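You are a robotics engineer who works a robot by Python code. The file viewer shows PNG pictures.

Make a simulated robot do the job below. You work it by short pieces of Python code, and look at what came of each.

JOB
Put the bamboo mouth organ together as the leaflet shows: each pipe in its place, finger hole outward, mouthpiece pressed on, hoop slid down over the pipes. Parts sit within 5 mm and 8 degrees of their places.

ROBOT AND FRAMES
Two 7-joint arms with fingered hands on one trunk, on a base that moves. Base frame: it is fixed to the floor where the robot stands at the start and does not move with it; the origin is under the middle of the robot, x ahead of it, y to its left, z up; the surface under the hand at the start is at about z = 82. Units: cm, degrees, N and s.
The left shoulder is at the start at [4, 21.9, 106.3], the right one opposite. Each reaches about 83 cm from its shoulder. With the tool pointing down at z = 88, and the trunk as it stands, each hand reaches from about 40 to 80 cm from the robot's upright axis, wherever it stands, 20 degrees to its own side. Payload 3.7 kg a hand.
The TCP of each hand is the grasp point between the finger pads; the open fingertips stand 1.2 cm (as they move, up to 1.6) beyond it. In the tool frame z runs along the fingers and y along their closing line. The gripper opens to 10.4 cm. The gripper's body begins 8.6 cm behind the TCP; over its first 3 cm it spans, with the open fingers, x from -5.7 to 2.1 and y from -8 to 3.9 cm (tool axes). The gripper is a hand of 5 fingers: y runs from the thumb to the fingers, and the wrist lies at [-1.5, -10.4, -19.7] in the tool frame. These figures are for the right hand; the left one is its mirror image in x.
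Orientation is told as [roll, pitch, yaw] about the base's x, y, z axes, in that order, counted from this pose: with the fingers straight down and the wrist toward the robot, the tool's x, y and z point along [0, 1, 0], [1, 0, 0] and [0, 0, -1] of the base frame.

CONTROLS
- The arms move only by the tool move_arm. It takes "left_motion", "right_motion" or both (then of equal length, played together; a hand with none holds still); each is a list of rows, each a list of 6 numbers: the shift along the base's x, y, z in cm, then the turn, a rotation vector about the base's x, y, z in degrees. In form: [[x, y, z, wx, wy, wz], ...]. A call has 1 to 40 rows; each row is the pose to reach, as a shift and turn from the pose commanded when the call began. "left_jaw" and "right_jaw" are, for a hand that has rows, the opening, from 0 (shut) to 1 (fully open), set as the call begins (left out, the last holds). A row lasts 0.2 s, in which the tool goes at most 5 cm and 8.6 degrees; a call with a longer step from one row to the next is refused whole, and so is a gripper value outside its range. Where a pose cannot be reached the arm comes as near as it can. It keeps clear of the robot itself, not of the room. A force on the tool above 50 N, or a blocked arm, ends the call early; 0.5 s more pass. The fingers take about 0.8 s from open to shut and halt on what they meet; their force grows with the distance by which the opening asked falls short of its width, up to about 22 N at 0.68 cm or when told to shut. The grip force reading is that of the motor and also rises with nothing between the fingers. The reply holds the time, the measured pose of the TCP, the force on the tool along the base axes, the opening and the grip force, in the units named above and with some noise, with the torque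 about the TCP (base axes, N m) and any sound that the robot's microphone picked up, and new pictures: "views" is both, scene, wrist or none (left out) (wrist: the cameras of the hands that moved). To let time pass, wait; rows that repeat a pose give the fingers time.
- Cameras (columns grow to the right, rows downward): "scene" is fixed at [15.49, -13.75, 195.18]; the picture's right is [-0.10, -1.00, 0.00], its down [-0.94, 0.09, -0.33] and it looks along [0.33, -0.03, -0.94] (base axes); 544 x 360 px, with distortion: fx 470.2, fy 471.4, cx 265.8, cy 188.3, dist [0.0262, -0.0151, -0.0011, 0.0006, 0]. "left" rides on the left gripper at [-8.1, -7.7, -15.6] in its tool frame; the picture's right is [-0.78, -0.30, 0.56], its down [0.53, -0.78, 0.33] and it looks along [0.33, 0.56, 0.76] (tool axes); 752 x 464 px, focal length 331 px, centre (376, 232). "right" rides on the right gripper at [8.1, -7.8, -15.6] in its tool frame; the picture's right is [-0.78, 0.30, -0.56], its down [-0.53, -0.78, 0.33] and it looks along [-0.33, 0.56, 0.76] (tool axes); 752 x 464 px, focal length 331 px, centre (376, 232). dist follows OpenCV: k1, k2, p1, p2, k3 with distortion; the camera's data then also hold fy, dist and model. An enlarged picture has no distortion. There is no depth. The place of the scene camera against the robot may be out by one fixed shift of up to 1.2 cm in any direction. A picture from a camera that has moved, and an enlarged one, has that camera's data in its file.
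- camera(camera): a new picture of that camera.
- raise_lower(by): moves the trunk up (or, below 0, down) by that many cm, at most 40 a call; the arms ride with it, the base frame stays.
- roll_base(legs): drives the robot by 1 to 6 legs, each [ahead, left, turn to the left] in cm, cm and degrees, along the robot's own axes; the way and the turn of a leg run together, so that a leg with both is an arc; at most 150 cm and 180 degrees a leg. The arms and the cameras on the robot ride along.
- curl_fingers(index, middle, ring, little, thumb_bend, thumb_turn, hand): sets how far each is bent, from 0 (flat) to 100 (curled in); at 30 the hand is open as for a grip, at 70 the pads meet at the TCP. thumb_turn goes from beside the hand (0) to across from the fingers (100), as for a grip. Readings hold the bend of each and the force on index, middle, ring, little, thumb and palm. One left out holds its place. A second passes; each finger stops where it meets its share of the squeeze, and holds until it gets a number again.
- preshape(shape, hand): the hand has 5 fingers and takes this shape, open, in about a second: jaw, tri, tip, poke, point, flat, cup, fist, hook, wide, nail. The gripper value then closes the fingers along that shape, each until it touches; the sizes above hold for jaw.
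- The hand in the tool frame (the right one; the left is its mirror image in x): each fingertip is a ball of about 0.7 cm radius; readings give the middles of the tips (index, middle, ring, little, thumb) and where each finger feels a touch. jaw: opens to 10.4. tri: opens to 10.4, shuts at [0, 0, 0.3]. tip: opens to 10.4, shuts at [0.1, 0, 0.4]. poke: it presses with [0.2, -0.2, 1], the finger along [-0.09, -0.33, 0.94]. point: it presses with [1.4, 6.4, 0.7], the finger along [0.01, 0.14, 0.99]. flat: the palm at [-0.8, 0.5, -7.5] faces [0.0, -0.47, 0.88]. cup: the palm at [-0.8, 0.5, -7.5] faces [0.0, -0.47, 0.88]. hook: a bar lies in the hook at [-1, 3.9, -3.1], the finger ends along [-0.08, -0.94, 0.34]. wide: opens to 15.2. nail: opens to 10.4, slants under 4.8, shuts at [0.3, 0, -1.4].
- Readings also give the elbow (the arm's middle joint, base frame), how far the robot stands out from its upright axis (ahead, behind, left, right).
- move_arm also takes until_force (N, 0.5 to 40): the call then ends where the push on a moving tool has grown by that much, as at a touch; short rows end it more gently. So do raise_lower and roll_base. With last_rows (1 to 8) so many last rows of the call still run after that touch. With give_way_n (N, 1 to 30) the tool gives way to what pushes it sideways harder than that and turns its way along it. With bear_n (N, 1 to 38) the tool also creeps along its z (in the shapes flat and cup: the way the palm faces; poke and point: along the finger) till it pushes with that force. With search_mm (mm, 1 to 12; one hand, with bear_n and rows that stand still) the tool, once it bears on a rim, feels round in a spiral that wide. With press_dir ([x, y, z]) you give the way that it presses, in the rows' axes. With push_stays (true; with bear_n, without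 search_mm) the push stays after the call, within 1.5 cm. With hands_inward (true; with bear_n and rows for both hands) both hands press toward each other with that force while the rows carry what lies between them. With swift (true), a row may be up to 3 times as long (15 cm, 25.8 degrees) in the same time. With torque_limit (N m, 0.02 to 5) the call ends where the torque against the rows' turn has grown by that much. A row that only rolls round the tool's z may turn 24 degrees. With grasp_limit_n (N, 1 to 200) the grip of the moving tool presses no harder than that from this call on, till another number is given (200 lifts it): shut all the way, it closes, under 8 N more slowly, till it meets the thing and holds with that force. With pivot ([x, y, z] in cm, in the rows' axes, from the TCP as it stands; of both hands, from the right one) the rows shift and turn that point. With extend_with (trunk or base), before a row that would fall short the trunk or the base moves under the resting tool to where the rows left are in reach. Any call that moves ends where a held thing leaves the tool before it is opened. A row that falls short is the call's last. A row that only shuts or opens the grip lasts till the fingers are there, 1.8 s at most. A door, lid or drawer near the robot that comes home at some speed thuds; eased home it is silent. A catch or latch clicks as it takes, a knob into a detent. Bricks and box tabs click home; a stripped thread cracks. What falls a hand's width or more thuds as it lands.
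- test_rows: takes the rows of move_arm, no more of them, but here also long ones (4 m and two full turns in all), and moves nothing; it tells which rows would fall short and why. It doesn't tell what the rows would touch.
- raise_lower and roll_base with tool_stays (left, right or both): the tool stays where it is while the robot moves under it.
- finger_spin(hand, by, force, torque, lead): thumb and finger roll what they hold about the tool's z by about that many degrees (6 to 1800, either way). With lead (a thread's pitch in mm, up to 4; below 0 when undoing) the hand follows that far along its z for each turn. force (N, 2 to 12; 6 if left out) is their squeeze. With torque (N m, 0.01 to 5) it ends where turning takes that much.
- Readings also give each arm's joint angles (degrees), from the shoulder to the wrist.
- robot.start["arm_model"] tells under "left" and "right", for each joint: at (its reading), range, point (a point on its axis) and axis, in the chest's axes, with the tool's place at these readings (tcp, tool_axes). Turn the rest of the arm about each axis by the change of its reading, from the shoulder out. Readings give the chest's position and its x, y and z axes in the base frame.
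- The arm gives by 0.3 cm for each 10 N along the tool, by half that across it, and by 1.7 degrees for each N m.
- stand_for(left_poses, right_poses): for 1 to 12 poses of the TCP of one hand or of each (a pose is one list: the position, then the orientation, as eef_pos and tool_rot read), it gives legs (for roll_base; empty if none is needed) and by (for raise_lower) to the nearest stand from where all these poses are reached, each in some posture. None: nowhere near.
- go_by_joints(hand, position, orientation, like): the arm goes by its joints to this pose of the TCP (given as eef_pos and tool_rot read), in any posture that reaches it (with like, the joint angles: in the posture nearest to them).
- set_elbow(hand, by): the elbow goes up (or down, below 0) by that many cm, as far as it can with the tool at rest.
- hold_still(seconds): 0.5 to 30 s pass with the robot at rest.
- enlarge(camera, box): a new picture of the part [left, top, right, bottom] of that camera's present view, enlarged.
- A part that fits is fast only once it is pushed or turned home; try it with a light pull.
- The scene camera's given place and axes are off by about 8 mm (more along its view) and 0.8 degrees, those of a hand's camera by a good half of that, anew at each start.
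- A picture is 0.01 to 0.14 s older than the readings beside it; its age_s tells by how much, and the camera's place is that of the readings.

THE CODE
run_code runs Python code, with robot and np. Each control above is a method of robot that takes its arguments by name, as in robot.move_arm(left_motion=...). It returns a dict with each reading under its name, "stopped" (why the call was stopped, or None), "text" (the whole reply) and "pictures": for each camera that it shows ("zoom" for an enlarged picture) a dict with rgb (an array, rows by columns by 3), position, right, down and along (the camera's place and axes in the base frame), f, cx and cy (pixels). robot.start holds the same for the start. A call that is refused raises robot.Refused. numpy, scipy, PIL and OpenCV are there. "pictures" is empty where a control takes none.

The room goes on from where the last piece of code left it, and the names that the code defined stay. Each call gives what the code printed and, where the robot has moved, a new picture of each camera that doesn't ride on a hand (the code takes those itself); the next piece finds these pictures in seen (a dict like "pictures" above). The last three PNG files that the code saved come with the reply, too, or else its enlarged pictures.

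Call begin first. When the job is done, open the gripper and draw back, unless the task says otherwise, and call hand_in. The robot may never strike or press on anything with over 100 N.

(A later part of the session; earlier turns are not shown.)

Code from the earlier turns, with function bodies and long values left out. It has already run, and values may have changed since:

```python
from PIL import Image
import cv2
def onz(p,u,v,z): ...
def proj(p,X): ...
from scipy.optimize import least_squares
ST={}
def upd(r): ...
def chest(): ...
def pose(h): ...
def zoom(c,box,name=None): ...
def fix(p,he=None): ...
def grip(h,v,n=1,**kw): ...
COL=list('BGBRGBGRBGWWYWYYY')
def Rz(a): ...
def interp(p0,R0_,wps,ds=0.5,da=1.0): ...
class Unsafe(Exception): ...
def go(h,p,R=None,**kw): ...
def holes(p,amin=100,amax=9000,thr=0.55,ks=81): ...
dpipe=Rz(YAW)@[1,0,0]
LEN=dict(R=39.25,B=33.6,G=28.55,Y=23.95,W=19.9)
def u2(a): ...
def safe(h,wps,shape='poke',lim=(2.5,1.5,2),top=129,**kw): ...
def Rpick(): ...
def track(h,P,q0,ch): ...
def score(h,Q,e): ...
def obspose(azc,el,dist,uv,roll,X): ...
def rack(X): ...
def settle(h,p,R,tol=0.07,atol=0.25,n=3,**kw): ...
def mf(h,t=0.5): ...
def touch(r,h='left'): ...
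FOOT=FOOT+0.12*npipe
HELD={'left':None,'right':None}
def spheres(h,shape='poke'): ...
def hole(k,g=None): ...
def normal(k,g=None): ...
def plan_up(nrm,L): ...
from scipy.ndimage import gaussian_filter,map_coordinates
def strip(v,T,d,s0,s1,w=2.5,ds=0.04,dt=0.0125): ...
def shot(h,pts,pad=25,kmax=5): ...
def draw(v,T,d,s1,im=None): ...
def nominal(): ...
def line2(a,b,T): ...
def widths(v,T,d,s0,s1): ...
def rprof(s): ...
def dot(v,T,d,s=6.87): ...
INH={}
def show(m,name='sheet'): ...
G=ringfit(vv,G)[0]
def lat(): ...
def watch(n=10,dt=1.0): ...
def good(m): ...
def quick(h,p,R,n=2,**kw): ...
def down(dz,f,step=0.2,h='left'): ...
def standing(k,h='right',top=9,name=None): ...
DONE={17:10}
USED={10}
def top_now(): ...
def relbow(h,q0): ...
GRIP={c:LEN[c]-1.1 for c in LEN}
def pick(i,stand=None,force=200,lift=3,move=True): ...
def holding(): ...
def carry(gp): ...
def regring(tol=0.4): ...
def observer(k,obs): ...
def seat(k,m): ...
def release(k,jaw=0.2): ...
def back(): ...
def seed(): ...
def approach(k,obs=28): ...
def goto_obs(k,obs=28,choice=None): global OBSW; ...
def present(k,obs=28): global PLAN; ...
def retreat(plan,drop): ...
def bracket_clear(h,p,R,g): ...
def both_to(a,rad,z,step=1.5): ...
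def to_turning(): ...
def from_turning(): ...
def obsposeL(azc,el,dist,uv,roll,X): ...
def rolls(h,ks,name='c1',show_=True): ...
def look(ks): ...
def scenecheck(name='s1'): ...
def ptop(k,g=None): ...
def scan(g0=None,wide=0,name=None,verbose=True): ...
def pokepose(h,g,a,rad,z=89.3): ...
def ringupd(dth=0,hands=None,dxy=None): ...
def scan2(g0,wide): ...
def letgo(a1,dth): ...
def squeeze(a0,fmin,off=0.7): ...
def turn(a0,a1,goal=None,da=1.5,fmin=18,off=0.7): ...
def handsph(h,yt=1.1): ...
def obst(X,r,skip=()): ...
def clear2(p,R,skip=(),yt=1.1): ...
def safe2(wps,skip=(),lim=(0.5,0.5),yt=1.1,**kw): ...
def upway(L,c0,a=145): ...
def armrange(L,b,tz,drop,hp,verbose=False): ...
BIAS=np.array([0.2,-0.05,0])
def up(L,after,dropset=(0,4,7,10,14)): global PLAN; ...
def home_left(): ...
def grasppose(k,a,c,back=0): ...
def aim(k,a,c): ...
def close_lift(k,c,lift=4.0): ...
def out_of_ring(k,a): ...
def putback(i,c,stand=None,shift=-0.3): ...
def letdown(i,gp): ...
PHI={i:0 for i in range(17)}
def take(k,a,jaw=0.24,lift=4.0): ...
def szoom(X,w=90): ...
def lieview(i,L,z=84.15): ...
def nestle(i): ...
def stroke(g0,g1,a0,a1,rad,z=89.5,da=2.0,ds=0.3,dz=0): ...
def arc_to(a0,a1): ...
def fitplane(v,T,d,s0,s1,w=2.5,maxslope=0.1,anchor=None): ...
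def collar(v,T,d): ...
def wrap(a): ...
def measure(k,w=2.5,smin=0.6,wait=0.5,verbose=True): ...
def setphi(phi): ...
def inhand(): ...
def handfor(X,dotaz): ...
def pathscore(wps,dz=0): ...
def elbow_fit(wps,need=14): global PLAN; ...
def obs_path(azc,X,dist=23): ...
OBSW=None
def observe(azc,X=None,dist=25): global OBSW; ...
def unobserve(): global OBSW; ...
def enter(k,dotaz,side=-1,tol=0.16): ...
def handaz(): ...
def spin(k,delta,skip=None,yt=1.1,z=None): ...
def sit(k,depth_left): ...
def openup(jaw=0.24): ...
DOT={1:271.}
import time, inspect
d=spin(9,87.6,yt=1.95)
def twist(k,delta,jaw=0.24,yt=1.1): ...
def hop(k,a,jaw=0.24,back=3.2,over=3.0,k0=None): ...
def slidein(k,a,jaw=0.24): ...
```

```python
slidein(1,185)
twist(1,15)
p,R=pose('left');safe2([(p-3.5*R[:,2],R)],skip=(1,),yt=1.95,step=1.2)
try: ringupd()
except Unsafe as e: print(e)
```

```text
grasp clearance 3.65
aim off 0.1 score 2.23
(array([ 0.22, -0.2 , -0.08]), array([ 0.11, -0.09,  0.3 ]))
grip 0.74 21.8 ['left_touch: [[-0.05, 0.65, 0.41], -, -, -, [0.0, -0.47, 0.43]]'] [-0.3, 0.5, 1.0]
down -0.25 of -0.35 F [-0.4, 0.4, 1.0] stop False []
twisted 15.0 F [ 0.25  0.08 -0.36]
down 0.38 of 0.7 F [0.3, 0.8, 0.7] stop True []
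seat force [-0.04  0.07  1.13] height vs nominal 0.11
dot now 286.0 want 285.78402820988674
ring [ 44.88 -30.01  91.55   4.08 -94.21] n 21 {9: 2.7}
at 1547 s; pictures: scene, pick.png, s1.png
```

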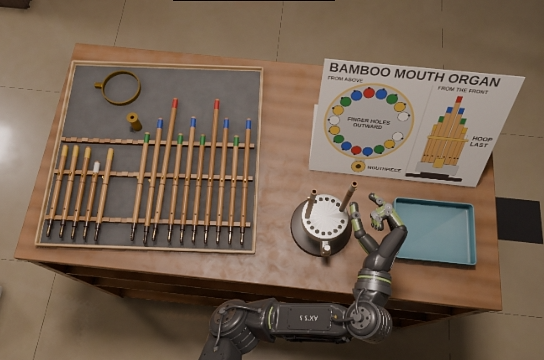

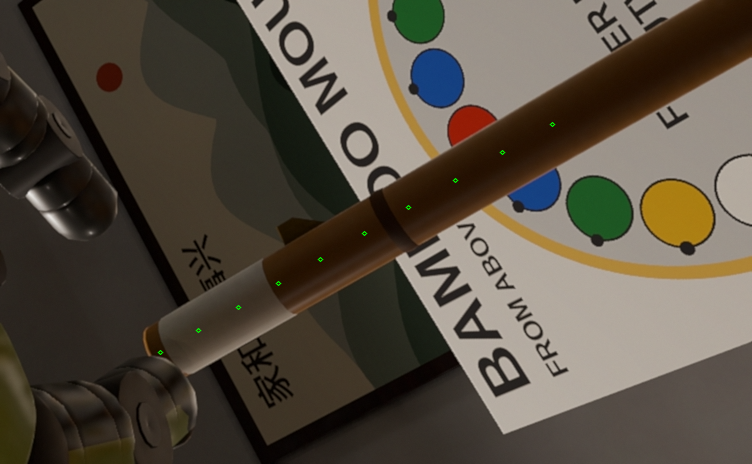

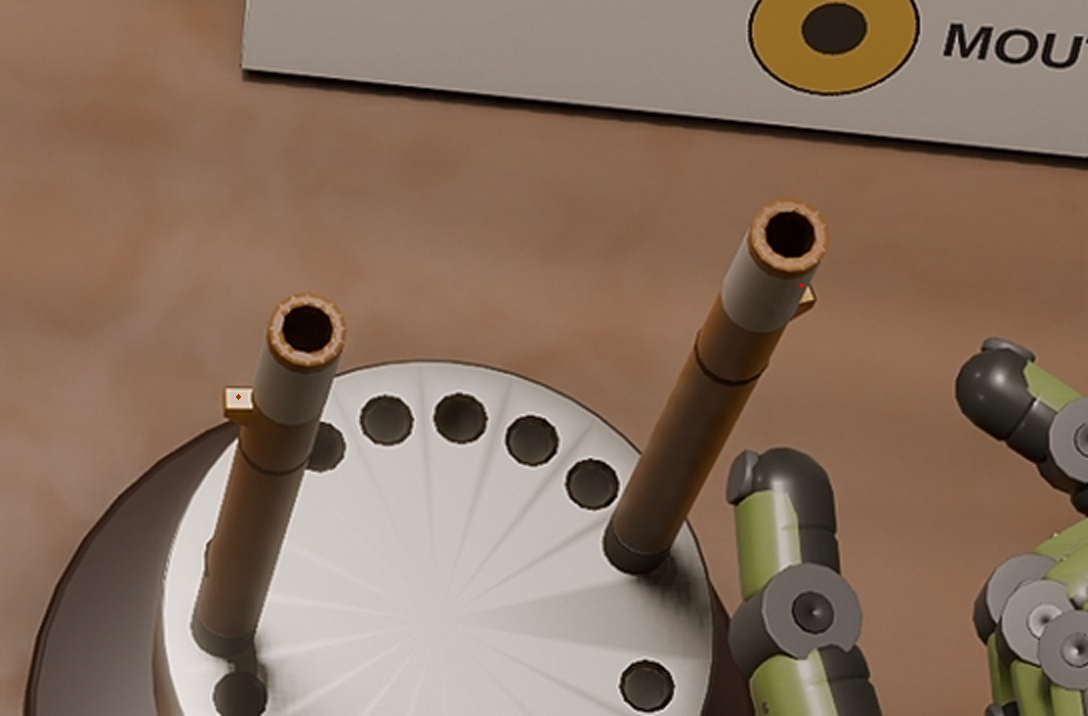

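```python
def lugbox(ax,az,r0=0.55,r1=1.05,w=0.185):
    n,t=u2(az),u2(az+90);return np.array([ax+r0*n+w*t,ax+r1*n+w*t,ax+r1*n-w*t,ax+r0*n-w*t])
def lugtile(v,k,half=1.8,size=360,axfix=True):
    q=fix(v);ax=hole(k)+[0,0,13.67];top=ptop(k);rgb=np.asarray(v['rgb'])
    if axfix:
        hs=holes(v,150,4000,0.6,61)[:,:2]
        if len(hs):
            D=np.linalg.norm(hs-proj(q,top),axis=1);Y=onz(q,*hs[D.argmin()],top[2])-top
            if np.linalg.norm(Y)<0.45: ax=ax+Y*16.6/LEN[COL[DONE[k]]]
    c=proj(q,ax);sc=np.linalg.norm(proj(q,ax+q['right'])-c);s=size/(2*half*sc)
    M=np.array([[s,0,size/2-s*(c[0]-0.5)-0.5],[0,s,size/2-s*(c[1]-0.5)-0.5]]);im=cv2.warpAffine(rgb,M,(size,size),flags=cv2.INTER_CUBIC)
    P=lambda X:((proj(q,X)-c)*s+size/2-0.5)
    cv2.polylines(im,[np.round(P(lugbox(ax,normal(k)))*16).astype(np.int32)],False,(255,0,0),1,cv2.LINE_AA,4)
    for dr in(-16,-8,0,8,16): 
        a,b=P(np.array([ax+1.15*u2(normal(k)+dr),ax+(1.5 if dr else 1.7)*u2(normal(k)+dr)]));cv2.line(im,tuple(np.round(a*16).astype(int)),tuple(np.round(b*16).astype(int)),(0,255,0) if dr>0 else(0,200,255) if dr<0 else (255,0,0),1,cv2.LINE_AA,4)
    cv2.putText(im,str(k),(5,22),0,0.8,(255,255,0),2);return im
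z=szoom(np.r_[G[:2],107]);Image.fromarray(np.hstack([lugtile(z,k,size=500) for k in(1,9)])).save('lug.png')
```

```text
at 1547 s; pictures: lug.png
```

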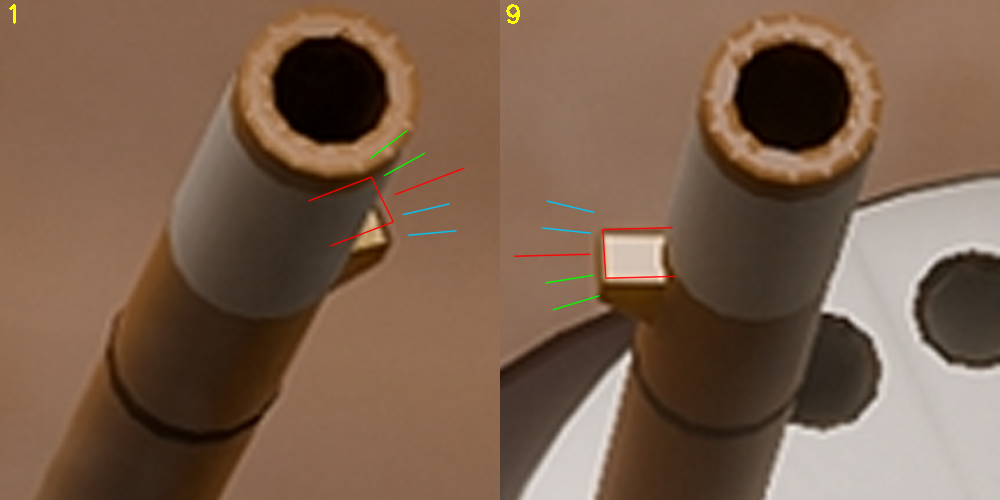

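```python
def topcentre(v,X,tol=0.5):
    q=fix(v);hs=holes(v,100,6000,0.6,61)
    if not len(hs): return None
    hs=hs[:,:2];D=np.linalg.norm(hs-proj(q,X),axis=1);Y=onz(q,*hs[D.argmin()],X[2])
    return Y if np.linalg.norm(Y-X)<tol else None
def polar(v,C,az0=0,r0=0.2,r1=0.72,dr=0.008,da=1.0):
    q=fix(v);r=np.arange(r0,r1,dr);a=np.radians(az0+np.arange(0,360,da));X=C+np.stack([r[:,None]*np.cos(a),r[:,None]*np.sin(a),0*r[:,None]*a],-1)
    uv=proj(q,X.reshape(-1,3)).reshape(len(r),len(a),2)-0.5;rgb=np.asarray(v['rgb']).astype(float)
    return np.stack([map_coordinates(rgb[...,c],[uv[...,1],uv[...,0]],order=3) for c in range(3)],-1),r
ims=[]
for k in(1,9):
    acc=[]
    for rep in range(4):
        z=szoom(ptop(k));C=topcentre(z,ptop(k));P,r=polar(z,C,normal(k));acc.append(P)
    P=np.mean(acc,0);ims.append(cv2.resize(np.clip(P,0,255).astype(np.uint8),None,fx=3,fy=3,interpolation=cv2.INTER_CUBIC))
    g=P.mean(2);F=np.fft.rfft(g-g.mean(1,keepdims=True),axis=1)
    print(k,C-ptop(k))
    for j in range(0,len(r),4):
        n=np.abs(F[j,6:30]).argmax()+6;print('  r %.2f'%r[j],'peak n',n,'amp %.1f'%(np.abs(F[j,n])/180),'n12 amp %.1f phase %.1f'%(np.abs(F[j,12])/180,-np.degrees(np.angle(F[j,12]))/12),'n16 %.1f'%(np.abs(F[j,16])/180))
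Image.fromarray(np.vstack(ims)).save('pol.png')
```

```text
1 [ 0.04 -0.04  0.  ]
  r 0.20 peak n 6 amp 0.2 n12 amp 0.1 phase 14.9 n16 0.1
  r 0.23 peak n 6 amp 0.3 n12 amp 0.1 phase 14.6 n16 0.0
  r 0.26 peak n 8 amp 0.5 n12 amp 0.1 phase 13.8 n16 0.1
  r 0.30 peak n 6 amp 0.5 n12 amp 0.3 phase 7.0 n16 0.1
  r 0.33 peak n 6 amp 0.8 n12 amp 0.3 phase -5.0 n16 0.1
  r 0.36 peak n 7 amp 0.8 n12 amp 0.4 phase -3.8 n16 0.4
  r 0.39 peak n 12 amp 9.9 n12 amp 9.9 phase 10.6 n16 2.1
  r 0.42 peak n 12 amp 15.1 n12 amp 15.1 phase 9.6 n16 6.6
  r 0.46 peak n 16 amp 9.3 n12 amp 4.3 phase 5.4 n16 9.3
  r 0.49 peak n 16 amp 2.5 n12 amp 1.9 phase 7.3 n16 2.5
  r 0.52 peak n 16 amp 1.1 n12 amp 0.6 phase -0.6 n16 1.1
  r 0.55 peak n 16 amp 4.3 n12 amp 1.4 phase -13.2 n16 4.3
  r 0.58 peak n 16 amp 8.7 n12 amp 4.0 phase -11.6 n16 8.7
  r 0.62 peak n 16 amp 6.2 n12 amp 1.8 phase -12.2 n16 6.2
  r 0.65 peak n 17 amp 2.3 n12 amp 0.8 phase 1.9 n16 2.2
  r 0.68 peak n 8 amp 2.5 n12 amp 1.2 phase 5.0 n16 0.9
  r 0.71 peak n 6 amp 4.9 n12 amp 1.7 phase 14.3 n16 0.6
9 [ 0.03 -0.01  0.  ]
  r 0.20 peak n 10 amp 0.2 n12 amp 0.0 phase -9.8 n16 0.1
  r 0.23 peak n 8 amp 0.2 n12 amp 0.1 phase -8.9 n16 0.1
  r 0.26 peak n 7 amp 0.6 n12 amp 0.1 phase 4.4 n16 0.0
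  r 0.30 peak n 6 amp 0.4 n12 amp 0.3 phase 13.6 n16 0.1
  r 0.33 peak n 9 amp 0.6 n12 amp 0.5 phase -2.7 n16 0.3
  r 0.36 peak n 13 amp 0.8 n12 amp 0.5 phase -4.1 n16 0.8
  r 0.39 peak n 12 amp 10.8 n12 amp 10.8 phase 13.0 n16 2.5
  r 0.42 peak n 12 amp 15.6 n12 amp 15.6 phase 11.9 n16 9.4
  r 0.46 peak n 16 amp 15.4 n12 amp 9.4 phase 5.9 n16 15.4
  r 0.49 peak n 12 amp 5.6 n12 amp 5.6 phase 7.7 n16 5.0
  r 0.52 peak n 11 amp 1.3 n12 amp 0.4 phase 7.0 n16 0.7
  r 0.55 peak n 16 amp 8.4 n12 amp 2.6 phase -10.0 n16 8.4
  r 0.58 peak n 16 amp 13.8 n12 amp 6.5 phase -10.1 n16 13.8
  r 0.62 peak n 16 amp 8.0 n12 amp 2.0 phase -11.0 n16 8.0
  r 0.65 peak n 6 amp 4.1 n12 amp 1.2 phase 7.3 n16 2.5
  r 0.68 peak n 7 amp 4.9 n12 amp 1.6 phase -0.1 n16 1.2
  r 0.71 peak n 6 amp 4.6 n12 amp 1.4 phase -12.4 n16 0.1
at 1547 s; pictures: pol.png
```

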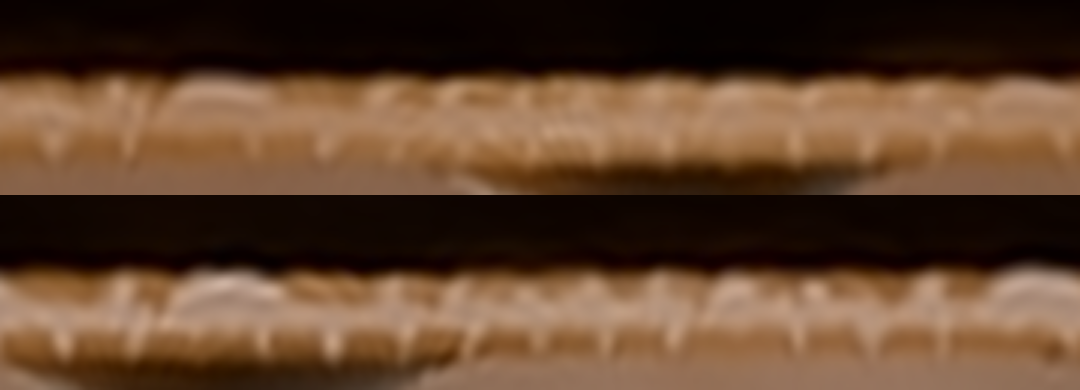

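```python
def toppolar(X,az0,reps=2,tol=0.5):
    acc=[];Cs=[]
    for rep in range(reps):
        z=szoom(X);C=topcentre(z,X,tol)
        if C is None: continue
        for it in range(2):   # centre on the dark bore's edge
            P,r=polar(z,C,0,0.25,0.5,0.005,6);g=P.mean(2);th=(g[:8].mean()+np.median(g[-6:]))/2;e=r[np.argmax(g>th,axis=0)];a=np.radians(np.arange(0,360,6))
            s=least_squares(lambda x:x[0]+x[1]*np.cos(a)+x[2]*np.sin(a)-e,[0.4,0,0],loss='soft_l1',f_scale=0.01);C=C+[s.x[1],s.x[2],0]
        P,r=polar(z,C,az0,0.36,0.65);acc.append(P.mean(2));Cs.append(C)
    if not acc: return None
    g=np.log(np.mean(acc,0)+10);g=g-gaussian_filter(g,(0,14),mode='wrap');return g,r,np.mean(Cs,0),s.x[0]
def ph(g,r,n,r0,r1):
    F=np.fft.rfft(g[(r>r0)&(r<r1)].mean(0))[n];return -np.degrees(np.angle(F))/n,abs(F)/180
def shiftrows(g,d):
    F=np.fft.rfft(g,axis=1);return np.fft.irfft(F*np.exp(-1j*np.radians(d)*np.arange(F.shape[1])),g.shape[1],axis=1)
g9,rr_,C9,rb=toppolar(ptop(9),normal(9),6);g1,_,C1,rb1=toppolar(ptop(1),normal(1),6)
for g in(g9,g1): print(ph(g,rr_,16,0.55,0.62),ph(g,rr_,16,0.43,0.48),ph(g,rr_,12,0.38,0.43))
print(rb,rb1)
p9=ph(g9,rr_,16,0.55,0.62)[0];p1=ph(g1,rr_,16,0.55,0.62)[0]
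TEMPL=(shiftrows(g9,-p9)+shiftrows(g1,-p1))/2
def toproll(k,reps=2,X=None,verbose=False,tol=0.5):
    o=toppolar(ptop(k) if X is None else X,normal(k),reps,tol)
    if o is None: return None
    g,r,C,rb=o;cc=np.fft.irfft((np.fft.rfft(g,axis=1)*np.conj(np.fft.rfft(TEMPL,axis=1))).sum(0),3600)*10/np.linalg.norm(g)/np.linalg.norm(TEMPL)
    j=cc.argmax();roll=wrap(j/10);far=np.abs(wrap(np.arange(3600)/10-roll))>10;p16,a16=ph(g,r,16,0.55,0.62)
    out=dict(roll=round(float(roll),1),cc=round(float(cc[j]),2),second=round(float(cc[far].max()),2),p16=round(float((p16-roll+11.25)%22.5-11.25+roll),1),a16=round(float(a16),3),off=np.round((C-ptop(k))[:2],2))
    if verbose: print('top',k,out)
    return out
for k in(1,9): toproll(k,verbose=True)
```

```text
(np.float64(-1.5972638763633864), np.float64(0.09137580219676517)) (np.float64(-4.248963860548967), np.float64(0.1001966917940124)) (np.float64(12.936323930660484), np.float64(0.2271657401110199))
(np.float64(-4.033186703061461), np.float64(0.05721027641397294)) (np.float64(-6.65506423640391), np.float64(0.06189498341742657)) (np.float64(10.46795216987736), np.float64(0.2156096398356144))
0.4151187776232535 0.4114164552749071
top 1 {'roll': -3.9, 'cc': 0.88, 'second': 0.73, 'p16': -4.1, 'a16': 0.057, 'off': array([ 0.04, -0.04])}
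top 9 {'roll': -1.7, 'cc': 0.93, 'second': 0.73, 'p16': -1.6, 'a16': 0.091, 'off': array([ 0.03, -0.01])}
at 1547 s; pictures: 2482_zoom.png, 2483_zoom.png, 2484_zoom.png
```

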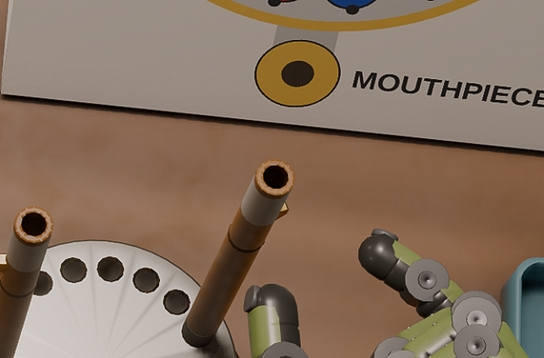

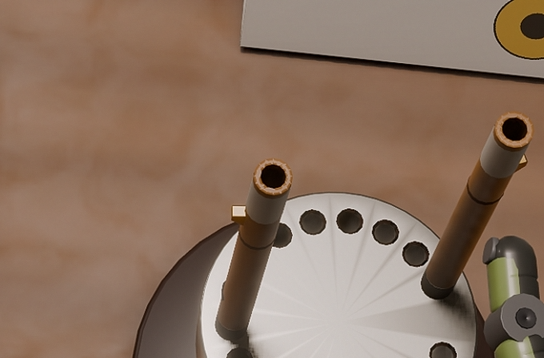

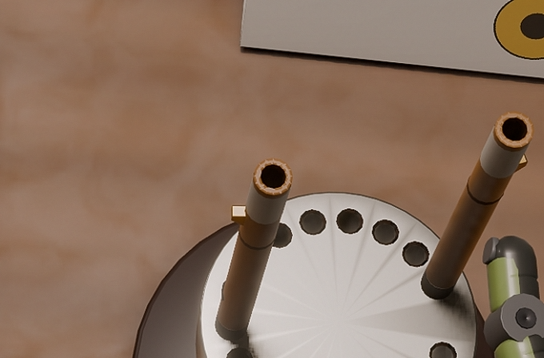

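```python
def tr(k,tag,dz=0):
    o=toproll(k,X=ptop(k)+[0,0,dz]);print('   ',tag,o);return o
slidein(1,handaz());tr(1,'before')
i=close_lift(1,'W',0.35);DONE[1]=i;o=tr(1,'lifted',0.35)
d=spin(1,-o['roll']);print(d);tr(1,'spun',0.35)
sit(1,0.35);tr(1,'seated')
grip('left',0.0,grasp_limit_n=4,n=5);tr(1,'soft')
grip('left',0.24);HELD['left']=None;tr(1,'open')
Image.fromarray(np.hstack([lugtile(szoom(np.r_[G[:2],107]),k,size=400) for k in(1,9)])).save('lug.png')
```

```text
grasp clearance 4.49
aim off 0.12 score 2.51
(array([-0.2 ,  0.05, -0.07]), array([ 0.09,  0.03, -0.  ]))
    before {'roll': -3.9, 'cc': 0.88, 'second': 0.73, 'p16': -4.0, 'a16': 0.058, 'off': array([ 0.04, -0.04])}
grip 0.73 21.9 ['left_touch: [[-0.12, 0.64, 0.45], -, -, -, [0.02, -0.66, 0.2]]'] [-0.4, -0.2, 1.4]
down -0.25 of -0.35 F [1.7, -0.4, -0.5] stop False []
    lifted {'roll': 2.8, 'cc': 0.71, 'second': 0.64, 'p16': 2.7, 'a16': 0.057, 'off': array([-0.01, -0.19])}
-3.100087114153814
    spun {'roll': -0.1, 'cc': 0.74, 'second': 0.64, 'p16': -0.4, 'a16': 0.056, 'off': array([-0.11,  0.03])}
down 0.22 of 0.7 F [0.5, 1.0, 1.9] stop True []
seat force [-0.31  0.12  1.22] height vs nominal 0.05
    seated {'roll': -0.1, 'cc': 0.73, 'second': 0.63, 'p16': -0.3, 'a16': 0.054, 'off': array([-0.05, -0.11])}
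    soft {'roll': 0.5, 'cc': 0.75, 'second': 0.67, 'p16': 0.3, 'a16': 0.06, 'off': array([ 0.01, -0.08])}
    open {'roll': 0.3, 'cc': 0.76, 'second': 0.71, 'p16': -0.2, 'a16': 0.053, 'off': array([ 0.02, -0.04])}
at 1560 s; pictures: scene, pick.png, lug.png
```

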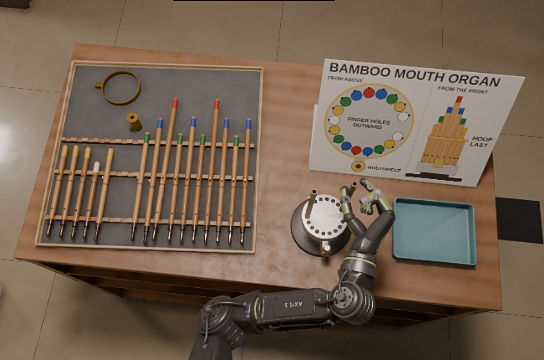

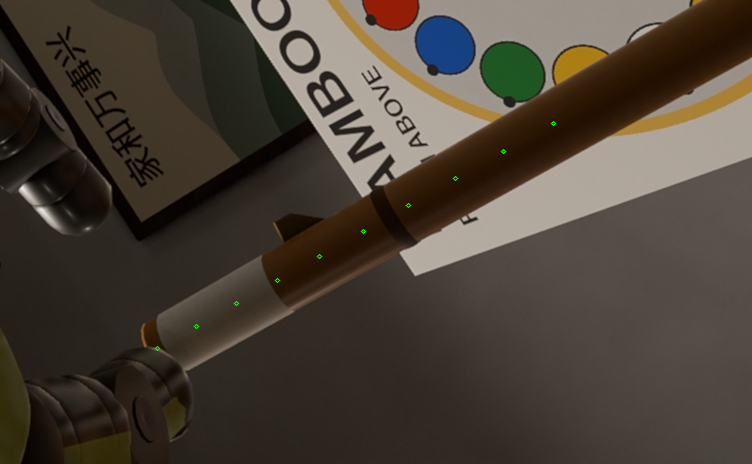

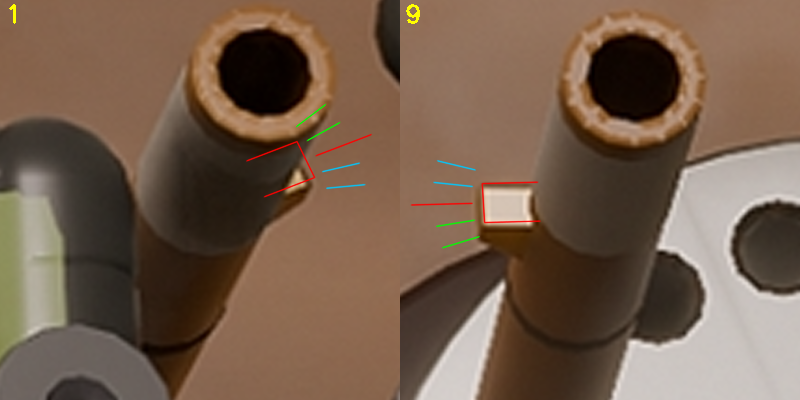

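```python
def leave(k,jaw=0.24,back=3.5):
    p,R=pose('left');yt=0.7+5.2*jaw;p1=p-back*R[:,2];zt=max(max(ptop(j)[2] for j in DONE)+2.5,p1[2]);pre=PLAN[0][2]
    safe2([(p1,R)],skip=(k,),yt=yt,lim=(0.2,0),step=1.0)
    W=[(np.r_[p1[:2],zt],R),(np.r_[pre[0][:2],max(zt,pre[0][2])],pre[1]),pre];elbow_fit(W,10);safe2(W,yt=yt,lim=(0.4,0),step=2.5,astep=6);home_left()
leave(1);GS=G.copy();print(ST['left_joint angles'],PLAN[1])
for k in DONE: toproll(k,verbose=True)
gp=pick(14);setphi(PHI[14]);CUR=14
```

```text
[109.6, 65.9, -92.6, 102.0, 96.5, -66.8, 7.6] 12
top 9 {'roll': -1.7, 'cc': 0.92, 'second': 0.73, 'p16': -1.6, 'a16': 0.093, 'off': array([ 0.03, -0.01])}
top 1 {'roll': 0.3, 'cc': 0.76, 'second': 0.71, 'p16': -0.1, 'a16': 0.054, 'off': array([ 0.02, -0.04])}
base [6.45, 23.74, -47.8]
lateral -0.0 score 2.85 open 1.25
down 1.33 of 1.2999999999999887 F [0.6, -0.2, 0.4] stop False []
depth 0.37 [] [0.1, 0.1, 0.0, 0.0, 0.0, 0.1]
grip 0.4 0.33 21.8 ['left_touch: [[-0.12, 0.59, 0.48], -, -, -, [-0.01, -0.69, 0.34]]']
Traceback (most recent call last):
  File "code131", line 7, in <module>
    gp=pick(14);setphi(PHI[14]);CUR=14
  File "code73", line 22, in pick
    if not 0.45<ST['left_opening']<1.25: raise Unsafe('grip width')
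                                         ^^^^^^^^^^^^^^^^^^^^^^^^^^
Unsafe: grip width
at 1587 s; pictures: scene, pick.png
```

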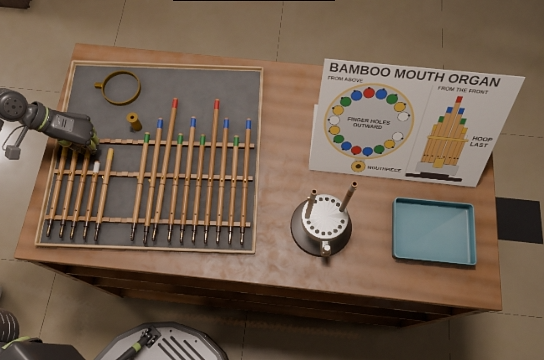

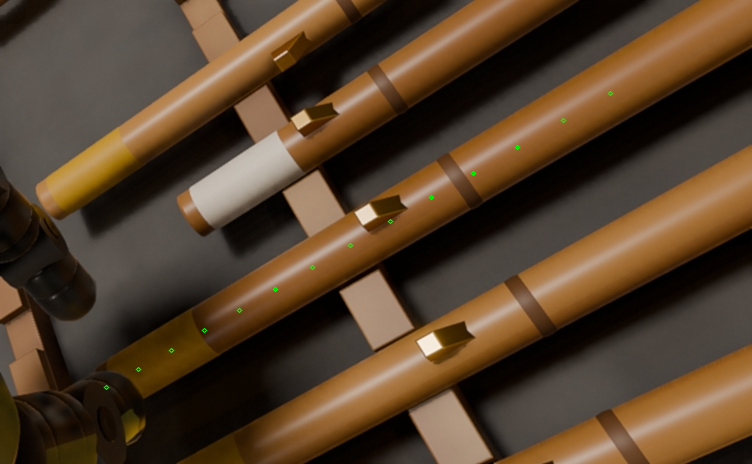

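```python
r=upd(robot.hold_still(seconds=0.5));print(ST['left_opening'],ST['left_finger forces'],touch(r));print(r['text'])
Image.fromarray(np.asarray(zoom('left',[300,100,600,330])['rgb'])).save('c1.png')
```

```text
0.33 [22.0, 0.1, 0.1, 0.0, 21.9, 0.1] ['left_touch: [[-0.08, 0.6, 0.42], -, -, -, [-0.13, -0.66, 0.27]]']
t: 1587.2
left_eef_pos: [70.15, 26.55, 84.54]
left_tool_rot: [0.1, 0.0, -98.0]
left_contact_force: [-0.9, -1.4, -0.5]
left_mean force: [0.1, -0.18, 0.0]
left_torque: [-0.01, 0.01, 0.0]
left_opening: 0.33
left_grasp_force: 21.9
left_shape: tip
left_bend: [66.0, 99.0, 100.0, 100.0, 67.0, 100.0]
left_finger forces: [22.0, 0.1, 0.1, 0.0, 21.9, 0.1]
left_fingertips: [[-0.18, 0.98, 0.46], [0.87, -0.34, -5.56], [2.4, -0.65, -6.4], [3.63, -0.65, -6.87], [-0.08, -1.02, 0.34]]
left_touch: [[-0.08, 0.6, 0.42], -, -, -, [-0.13, -0.66, 0.27]]
left_joint angles: [87.9, 89.3, -94.1, 84.4, 123.6, -64.5, -64.5]
left_elbow: [50.26, 55.06, 107.47]
right_eef_pos: [2.27, -31.02, 95.05]
right_tool_rot: [0.1, -0.3, -37.9]
right_contact_force: [-0.3, -1.1, 0.5]
right_mean force: [0.12, 0.21, -0.12]
right_torque: [0.04, -0.02, -0.02]
right_opening: 0.0
right_grasp_force: 0.1
right_shape: poke
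right_bend: [71.0, 93.0, 95.0, 96.0, 100.0, 100.0]
right_finger forces: [0.1, 0.0, 0.0, 0.0, 0.1, 0.1]
right_fingertips: [[0.33, -0.01, 0.23], [-0.88, -0.28, -4.68], [-2.54, -0.74, -5.5], [-3.76, -0.85, -6.22], [0.61, -0.27, -4.09]]
right_joint angles: [96.2, 98.3, -81.0, 122.7, 87.7, -67.2, 16.2]
right_elbow: [-32.68, -13.13, 107.88]
trunk travel left (down, up): [-31.5, 15.6]
robot x, y, heading: [6.46, 23.74, -47.8]
stands out: [47.0, 39.2, 63.9, 59.9]
chest position: [6.35, 24.0, 107.78]
chest axes: [[0.6704, -0.742, 0.0], [0.742, 0.6704, -0.0003], [0.0002, 0.0002, 1.0]]
at 1587 s; pictures: scene, c1.png
```

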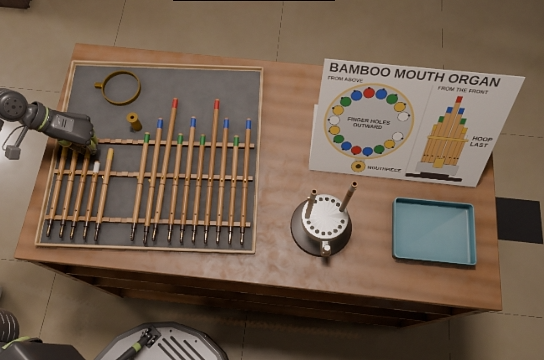

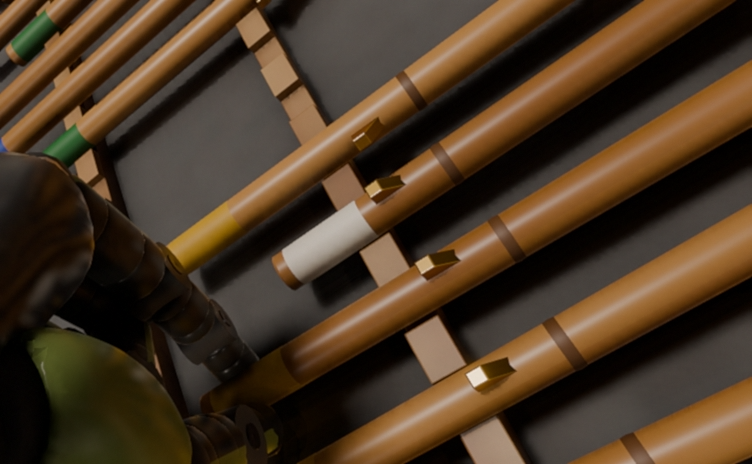

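```python
def holding():
    f=ST['left_finger forces'];t=np.array(ST['left_fingertips'],float);w=t[0,1]-t[4,1]
    if min(f[0],f[4])<8 or not 1.55<w<2.9: raise Unsafe('grip lost? %s %s %s'%(f,ST['left_opening'],w))
src=inspect.getsource(pick).replace("if not 0.45<ST['left_opening']<1.25: raise Unsafe('grip width')","holding()");exec(src)
holding();i=14;gp=FOOT[i]+GRIP[COL[i]]*dpipe
HELD['left']=GRIP[COL[i]];INH.clear();USED.add(i)
r=go('left',pose('left')[0]+[0,0,3],Rpick(),step=0.6);print('lifted',ST['left_opening'],ST['left_fingertips'],touch(r),lat())
setphi(PHI[14]);CUR=14;carry(gp);print(lat(),ST['left_fingertips'])
```

```text
lifted 0.35 [[-0.18, 0.98, 0.46], [0.95, -0.25, -5.9], [2.44, -0.41, -6.66], [3.69, -0.64, -7.0], [-0.08, -1.02, 0.34]] ['left_touch: [[-0.07, 0.61, 0.41], -, -, -, [0.08, -0.61, 0.3]]'] (-1.15, 2.91)
base [-15.2, -14.83, -24.2]
(2.16, 0.72) [[-0.18, 1.02, 0.48], [0.95, -0.25, -5.9], [2.44, -0.41, -6.66], [3.69, -0.64, -7.0], [0.35, -0.99, 0.24]]
at 1596 s; pictures: scene, 2557_zoom.png, 2565_zoom.png
```

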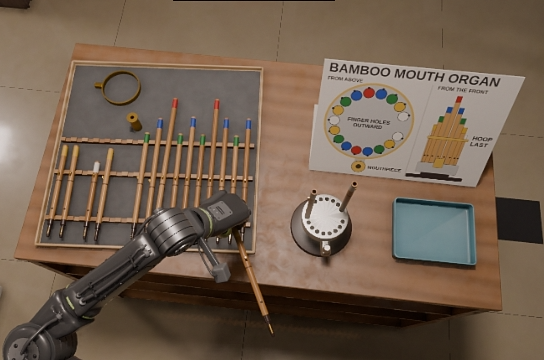

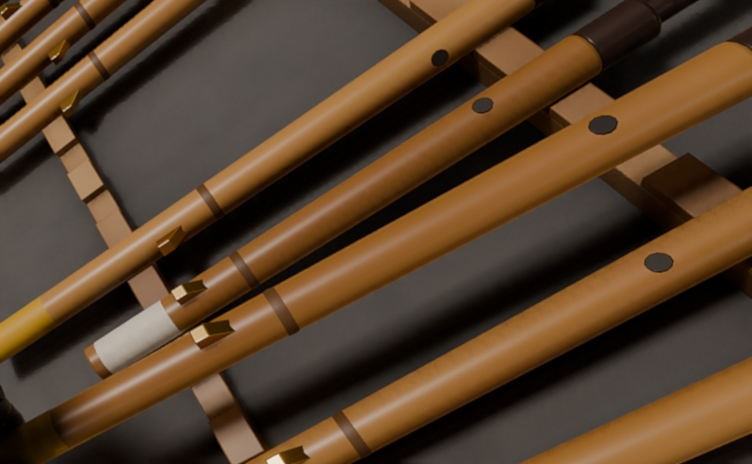

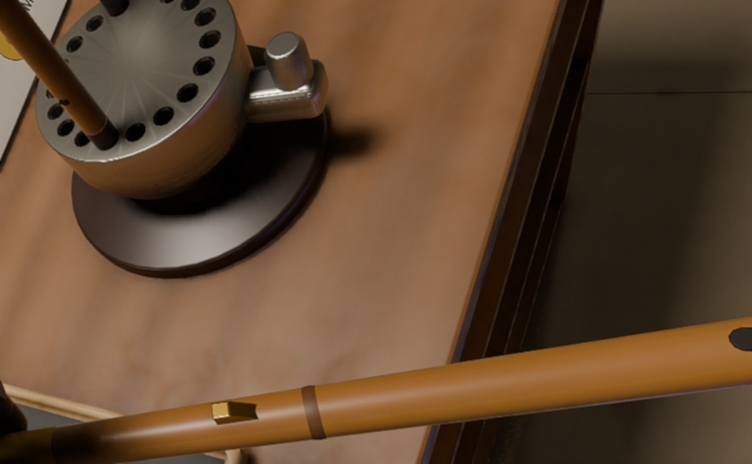

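```python
for _ in range(3):
    r=upd(robot.hold_still(seconds=0.5));t=np.array(ST['left_fingertips']);print(ST['left_opening'],ST['left_finger forces'],t[0],t[4],touch(r),ST['left_bend'])
Image.fromarray(np.asarray(zoom('left',[300,130,600,330])['rgb'])).save('c1.png')
p,R=pose('left');Image.fromarray(np.asarray(szoom(p-8*R[:,0],200)['rgb'])).save('c2.png')
```

```text
0.37 [22.6, 0.0, 0.0, 0.0, 22.6, 0.1] [-0.18  1.02  0.48] [ 0.1  -1.14  0.25] ['left_touch: [[-0.04, 0.56, 0.44], -, -, -, [0.04, -0.6, 0.33]]'] [66.0, 100.0, 100.0, 100.0, 67.0, 100.0]
0.37 [22.1, 0.0, 0.0, 0.0, 22.2, 0.1] [-0.1   0.98  0.54] [-0.22 -1.    0.32] ['left_touch: [[-0.17, 0.58, 0.4], -, -, -, [-0.24, -0.62, 0.27]]'] [66.0, 100.0, 100.0, 100.0, 67.0, 100.0]
0.37 [22.1, 0.0, 0.0, 0.0, 22.2, 0.0] [-0.1   0.98  0.54] [-0.22 -1.    0.32] ['left_touch: [[-0.26, 0.6, 0.33], -, -, -, [-0.17, -0.61, 0.29]]'] [66.0, 100.0, 100.0, 100.0, 67.0, 100.0]
at 1597 s; pictures: scene, c1.png, c2.png
```

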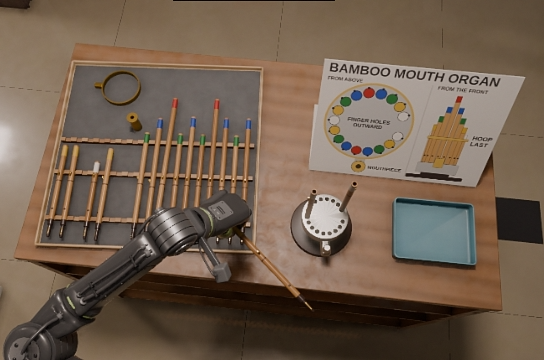

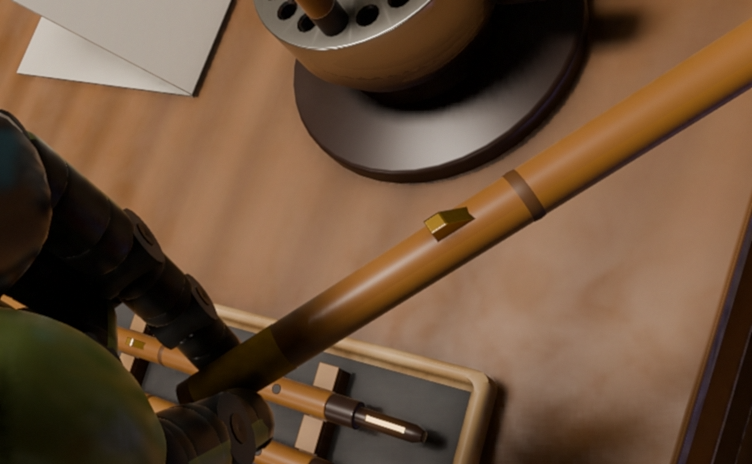

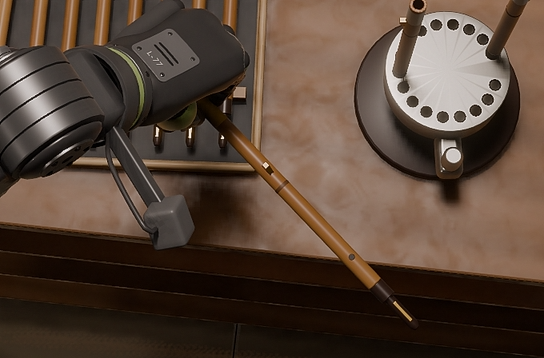

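```python
def sweep(k,c,azs,dz=0.4): return [(grasppose(k,a,c)[0]+[0,0,dz],grasppose(k,a,c)[1]) for a in azs]
def watch(n=6,t=0.7):
    o=[]
    for _ in range(n):
        upd(robot.hold_still(seconds=t));f=np.array(ST['left_fingertips']);o.append(round(float(f[4,0]-f[0,0]),2))
    print('thumb-index x',o,'width',round(float(f[0,1]-f[4,1]),2))
watch(4)
up(HELD['left'],sweep(2,'Y',[145],4)+sweep(2,'Y',[145,112,160,205]));holding();seed();watch(10);seed()
```

```text
thumb-index x [-0.12, -0.12, -0.12, -0.12] width 1.98
drops [(16, 10), (11, 7), (10, 14), (-3, 4), (-15, 0)]
seed -0.8 2.84
thumb-index x [0.15, 0.0, 0.0, 0.0, -0.01, -0.01, -0.01, -0.01, -0.01, -0.14] width 2.05
seed 0.12 2.81
at 1615 s; pictures: scene, 2584_zoom.png, 2595_zoom.png
```

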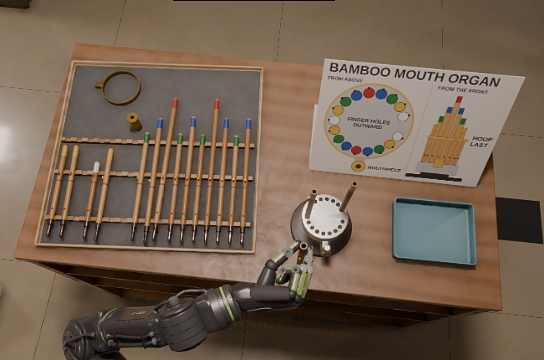

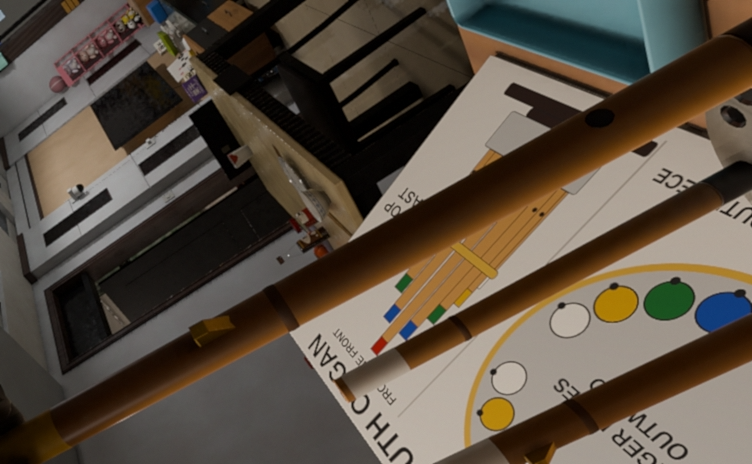

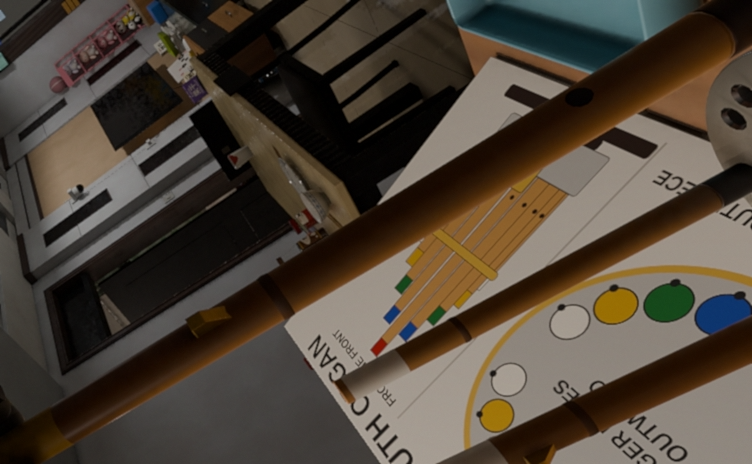

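```python
def tocentre(k,dotaz,z=2.0,towards=0.0):
    X=G[:3]+[0,0,z]+towards*u2(normal(k));W=[handfor(G[:3]+[0,0,z+0.5]+8*u2(150),dotaz),handfor(X,dotaz)];elbow_fit(W,10);safe2(W,lim=(0.5,0.5),step=1.5,astep=4);holding()
observe(192);regring();seed()
tocentre(2,148);m=measure(2);show(m)
```

```text
obs (22, 0, (200, 210), array([ 7.9 , 11.95, 21.56]))
ring [ 44.97 -30.05  91.55   4.08 -94.1 ] n 12 err 0.19
seed -0.29 2.83
ok  rad -3.88 tan -0.10 z 1.90 tilt [-0.7  0.4] dot 153.4 sc 2.9 2.9 res 0.5 collar 4.29 dots (153.7, 6.88) 152.9
at 1624 s; pictures: scene, sheet.png
```

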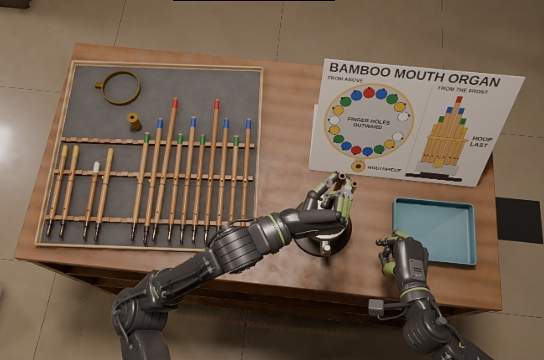

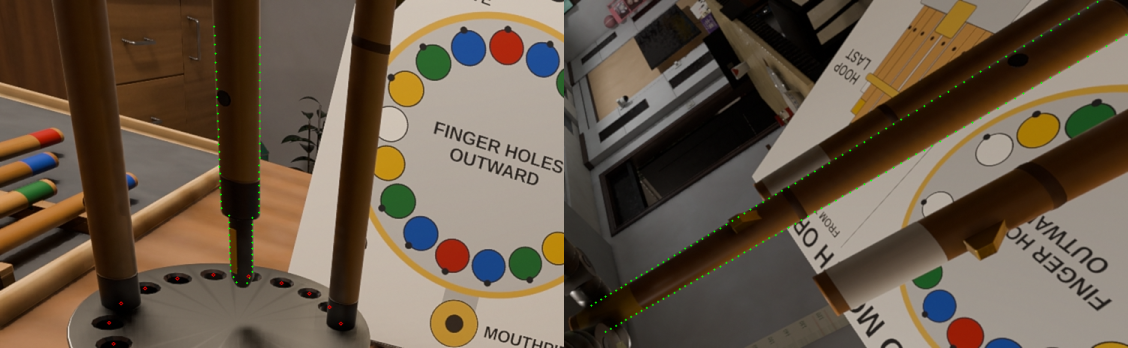

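```python
def occl(v,X,skip=()):
    o=fix(v)['position'];U=X-o;U2=U[...,:2];Ln=np.linalg.norm(U2,axis=-1);front=np.zeros(X.shape[:-1],bool);edge=front.copy();mg=0.07 if v['h']=='right' else 0.13
    for k in DONE:
        if k in skip: continue
        c=(hole(k)+(BIAS if v['h']=='left' else 0))-o;al=(U2@c[:2])/Ln;la=np.abs(U2[...,0]*c[1]-U2[...,1]*c[0])/Ln;z=o[2]+U[...,2]*al/Ln;inz=(z>91.3)&(z<ptop(k)[2]+0.2)
        front|=inz&(al<Ln)&(la<0.6+mg);edge|=inz&(al>=Ln)&(np.abs(la-0.6)<mg)
    return front,edge
SKIP=()
def fitplane(v,T,d,s0,s1,w=2.5,maxslope=0.1,anchor=None,mask=False):
    im,ok,S,Tt,n=strip(v,T,d,s0,s1,w);dt=Tt[1]-Tt[0]
    L=np.log(im+12);g=np.linalg.norm(gaussian_filter(L,(2,1.5,0),order=(0,1,0)),axis=2)*ok;g=np.tanh(g/0.06)
    if mask:
        fr,ed=occl(v,T+S[:,None,None]*d+Tt[None,:,None]*n,SKIP);g=np.where(ed,np.minimum(g,0.6),g);g=np.where(fr,0.6,g)
    r=rprof(S);idx=np.arange(len(Tt));rows=np.arange(len(S))[:,None]+0*idx
    a=map_coordinates(g,[rows,idx-r[:,None]/dt],order=1);b=map_coordinates(g,[rows,idx+r[:,None]/dt],order=1)
    sc=a+b+np.sqrt(a*b);good_=ok[:,len(Tt)//2];Sg=S[good_];sc=sc[good_];sm=Sg.mean();best=(-1,0,0)
    for m in np.arange(-maxslope,maxslope,0.024/max(2,(Sg[-1]-Sg[0]))):
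        p=map_coordinates(sc[::2],[np.arange(len(Sg[::2]))[:,None]+0*idx,idx+(m*(Sg[::2]-sm)/dt)[:,None]],order=1).mean(0)
        if anchor: p=np.where(np.abs(Tt+m*(anchor[0]-sm))<anchor[1],p,-1)
        p=gaussian_filter(p,1.2);j=p.argmax()
        if p[j]>best[0]: best=(p[j],Tt[j],m)
    _,c,m=best;P=[T+s*d+(c+m*(s-sm))*n for s in(Sg[0],Sg[-1])]
    o=fix(v)['position'];N=np.cross(P[0]-o,P[1]-o);N/=np.linalg.norm(N)
    return dict(o=o,N=N,P=P,s=(Sg[0],Sg[-1]),score=round(float(best[0]),2),c=c,m=m)
src=inspect.getsource(measure).replace("0.13,(L,0.4))","0.13,(L,0.4),True)").replace("w,0.1,(L,0.9))","w,0.1,(L,0.9),True)");MEASURE_SRC=src;exec(src)
def reobserve(azc,X=None,dist=25):
    global OBSW
    X=np.r_[G[:2],92.5] if X is None else X
    o=obs_path_from(azc,X,dist)
def obs_move(azc,X=None,dist=25,el=33,uv=(200,210),roll=0):
    global OBSW
    X=np.r_[G[:2],92.5] if X is None else X;W=obspose(azc,el,dist,uv,roll,X);c0=pose('right');Q,e=track('right',interp(*c0,[W],2,4),np.array(ST['right_joint angles']),chest());s=score('right',Q,e);print('obs score',round(s))
    if s<5: raise Unsafe('observer posture')
    safe('right',[W],step=2.5,astep=5);OBSW=OBSW+[W]
tocentre(2,145,towards=0.0)
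obs_move(178);regring();m=measure(2);show(m)
```

```text
obs score 36
ring [ 44.91 -29.94  91.55   4.08 -94.07] n 11 err 0.26
ok  rad -4.22 tan 0.02 z 2.05 tilt [ 0.6 -0.5] dot 141.7 sc 3.0 2.8 res 0.7 collar 4.27 dots (145.1, 6.84) 136.5
at 1629 s; pictures: scene, sheet.png
```

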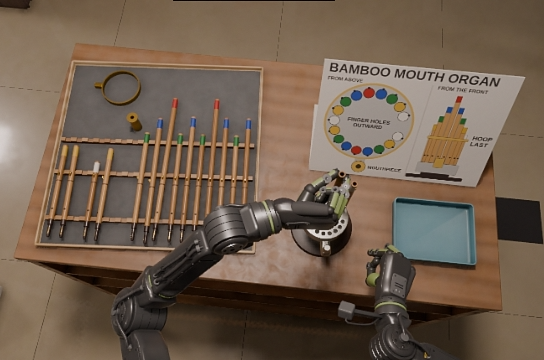

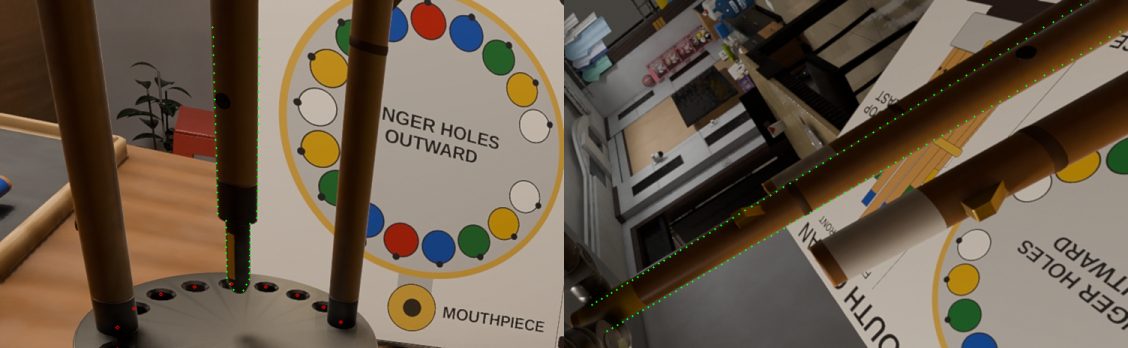

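```python
m=enter(2,145)
```

```text
ok  rad -4.19 tan 0.04 z 2.05 tilt [ 0.5 -0.5] dot 142.5 sc 3.0 2.7 res 0.7 collar 4.29 dots (145.3, 6.87) 138.1
ok  rad -1.53 tan 0.11 z 1.00 tilt [-0.2  0.2] dot 144.9 sc 3.0 2.7 res 0.3 collar 4.42 dots (147.7, 7.02) 139.7
ok  rad 0.26 tan 0.10 z 0.47 tilt [-0.8  0.1] dot 146.2 sc 2.4 2.4 res 0.6 collar 5.10 dots (146.2, 6.86) 146.3
ok  rad -0.01 tan -0.04 z 0.50 tilt [-0.   0.2] dot 144.3 sc 2.4 2.4 res 0.9 collar 4.25 dots (145.8, 6.85) 141.3
down 1.89 of 1.6989367702357014 F [-0.8, 0.3, -0.7] stop False []
ok  rad 0.17 tan 0.08 z -1.28 tilt [-0.5  0.3] dot 145.5 sc 2.4 2.4 res 0.8 collar 4.37 dots (145.2, 6.96) 146.0
at 1637 s; pictures: scene, sheet.png
```

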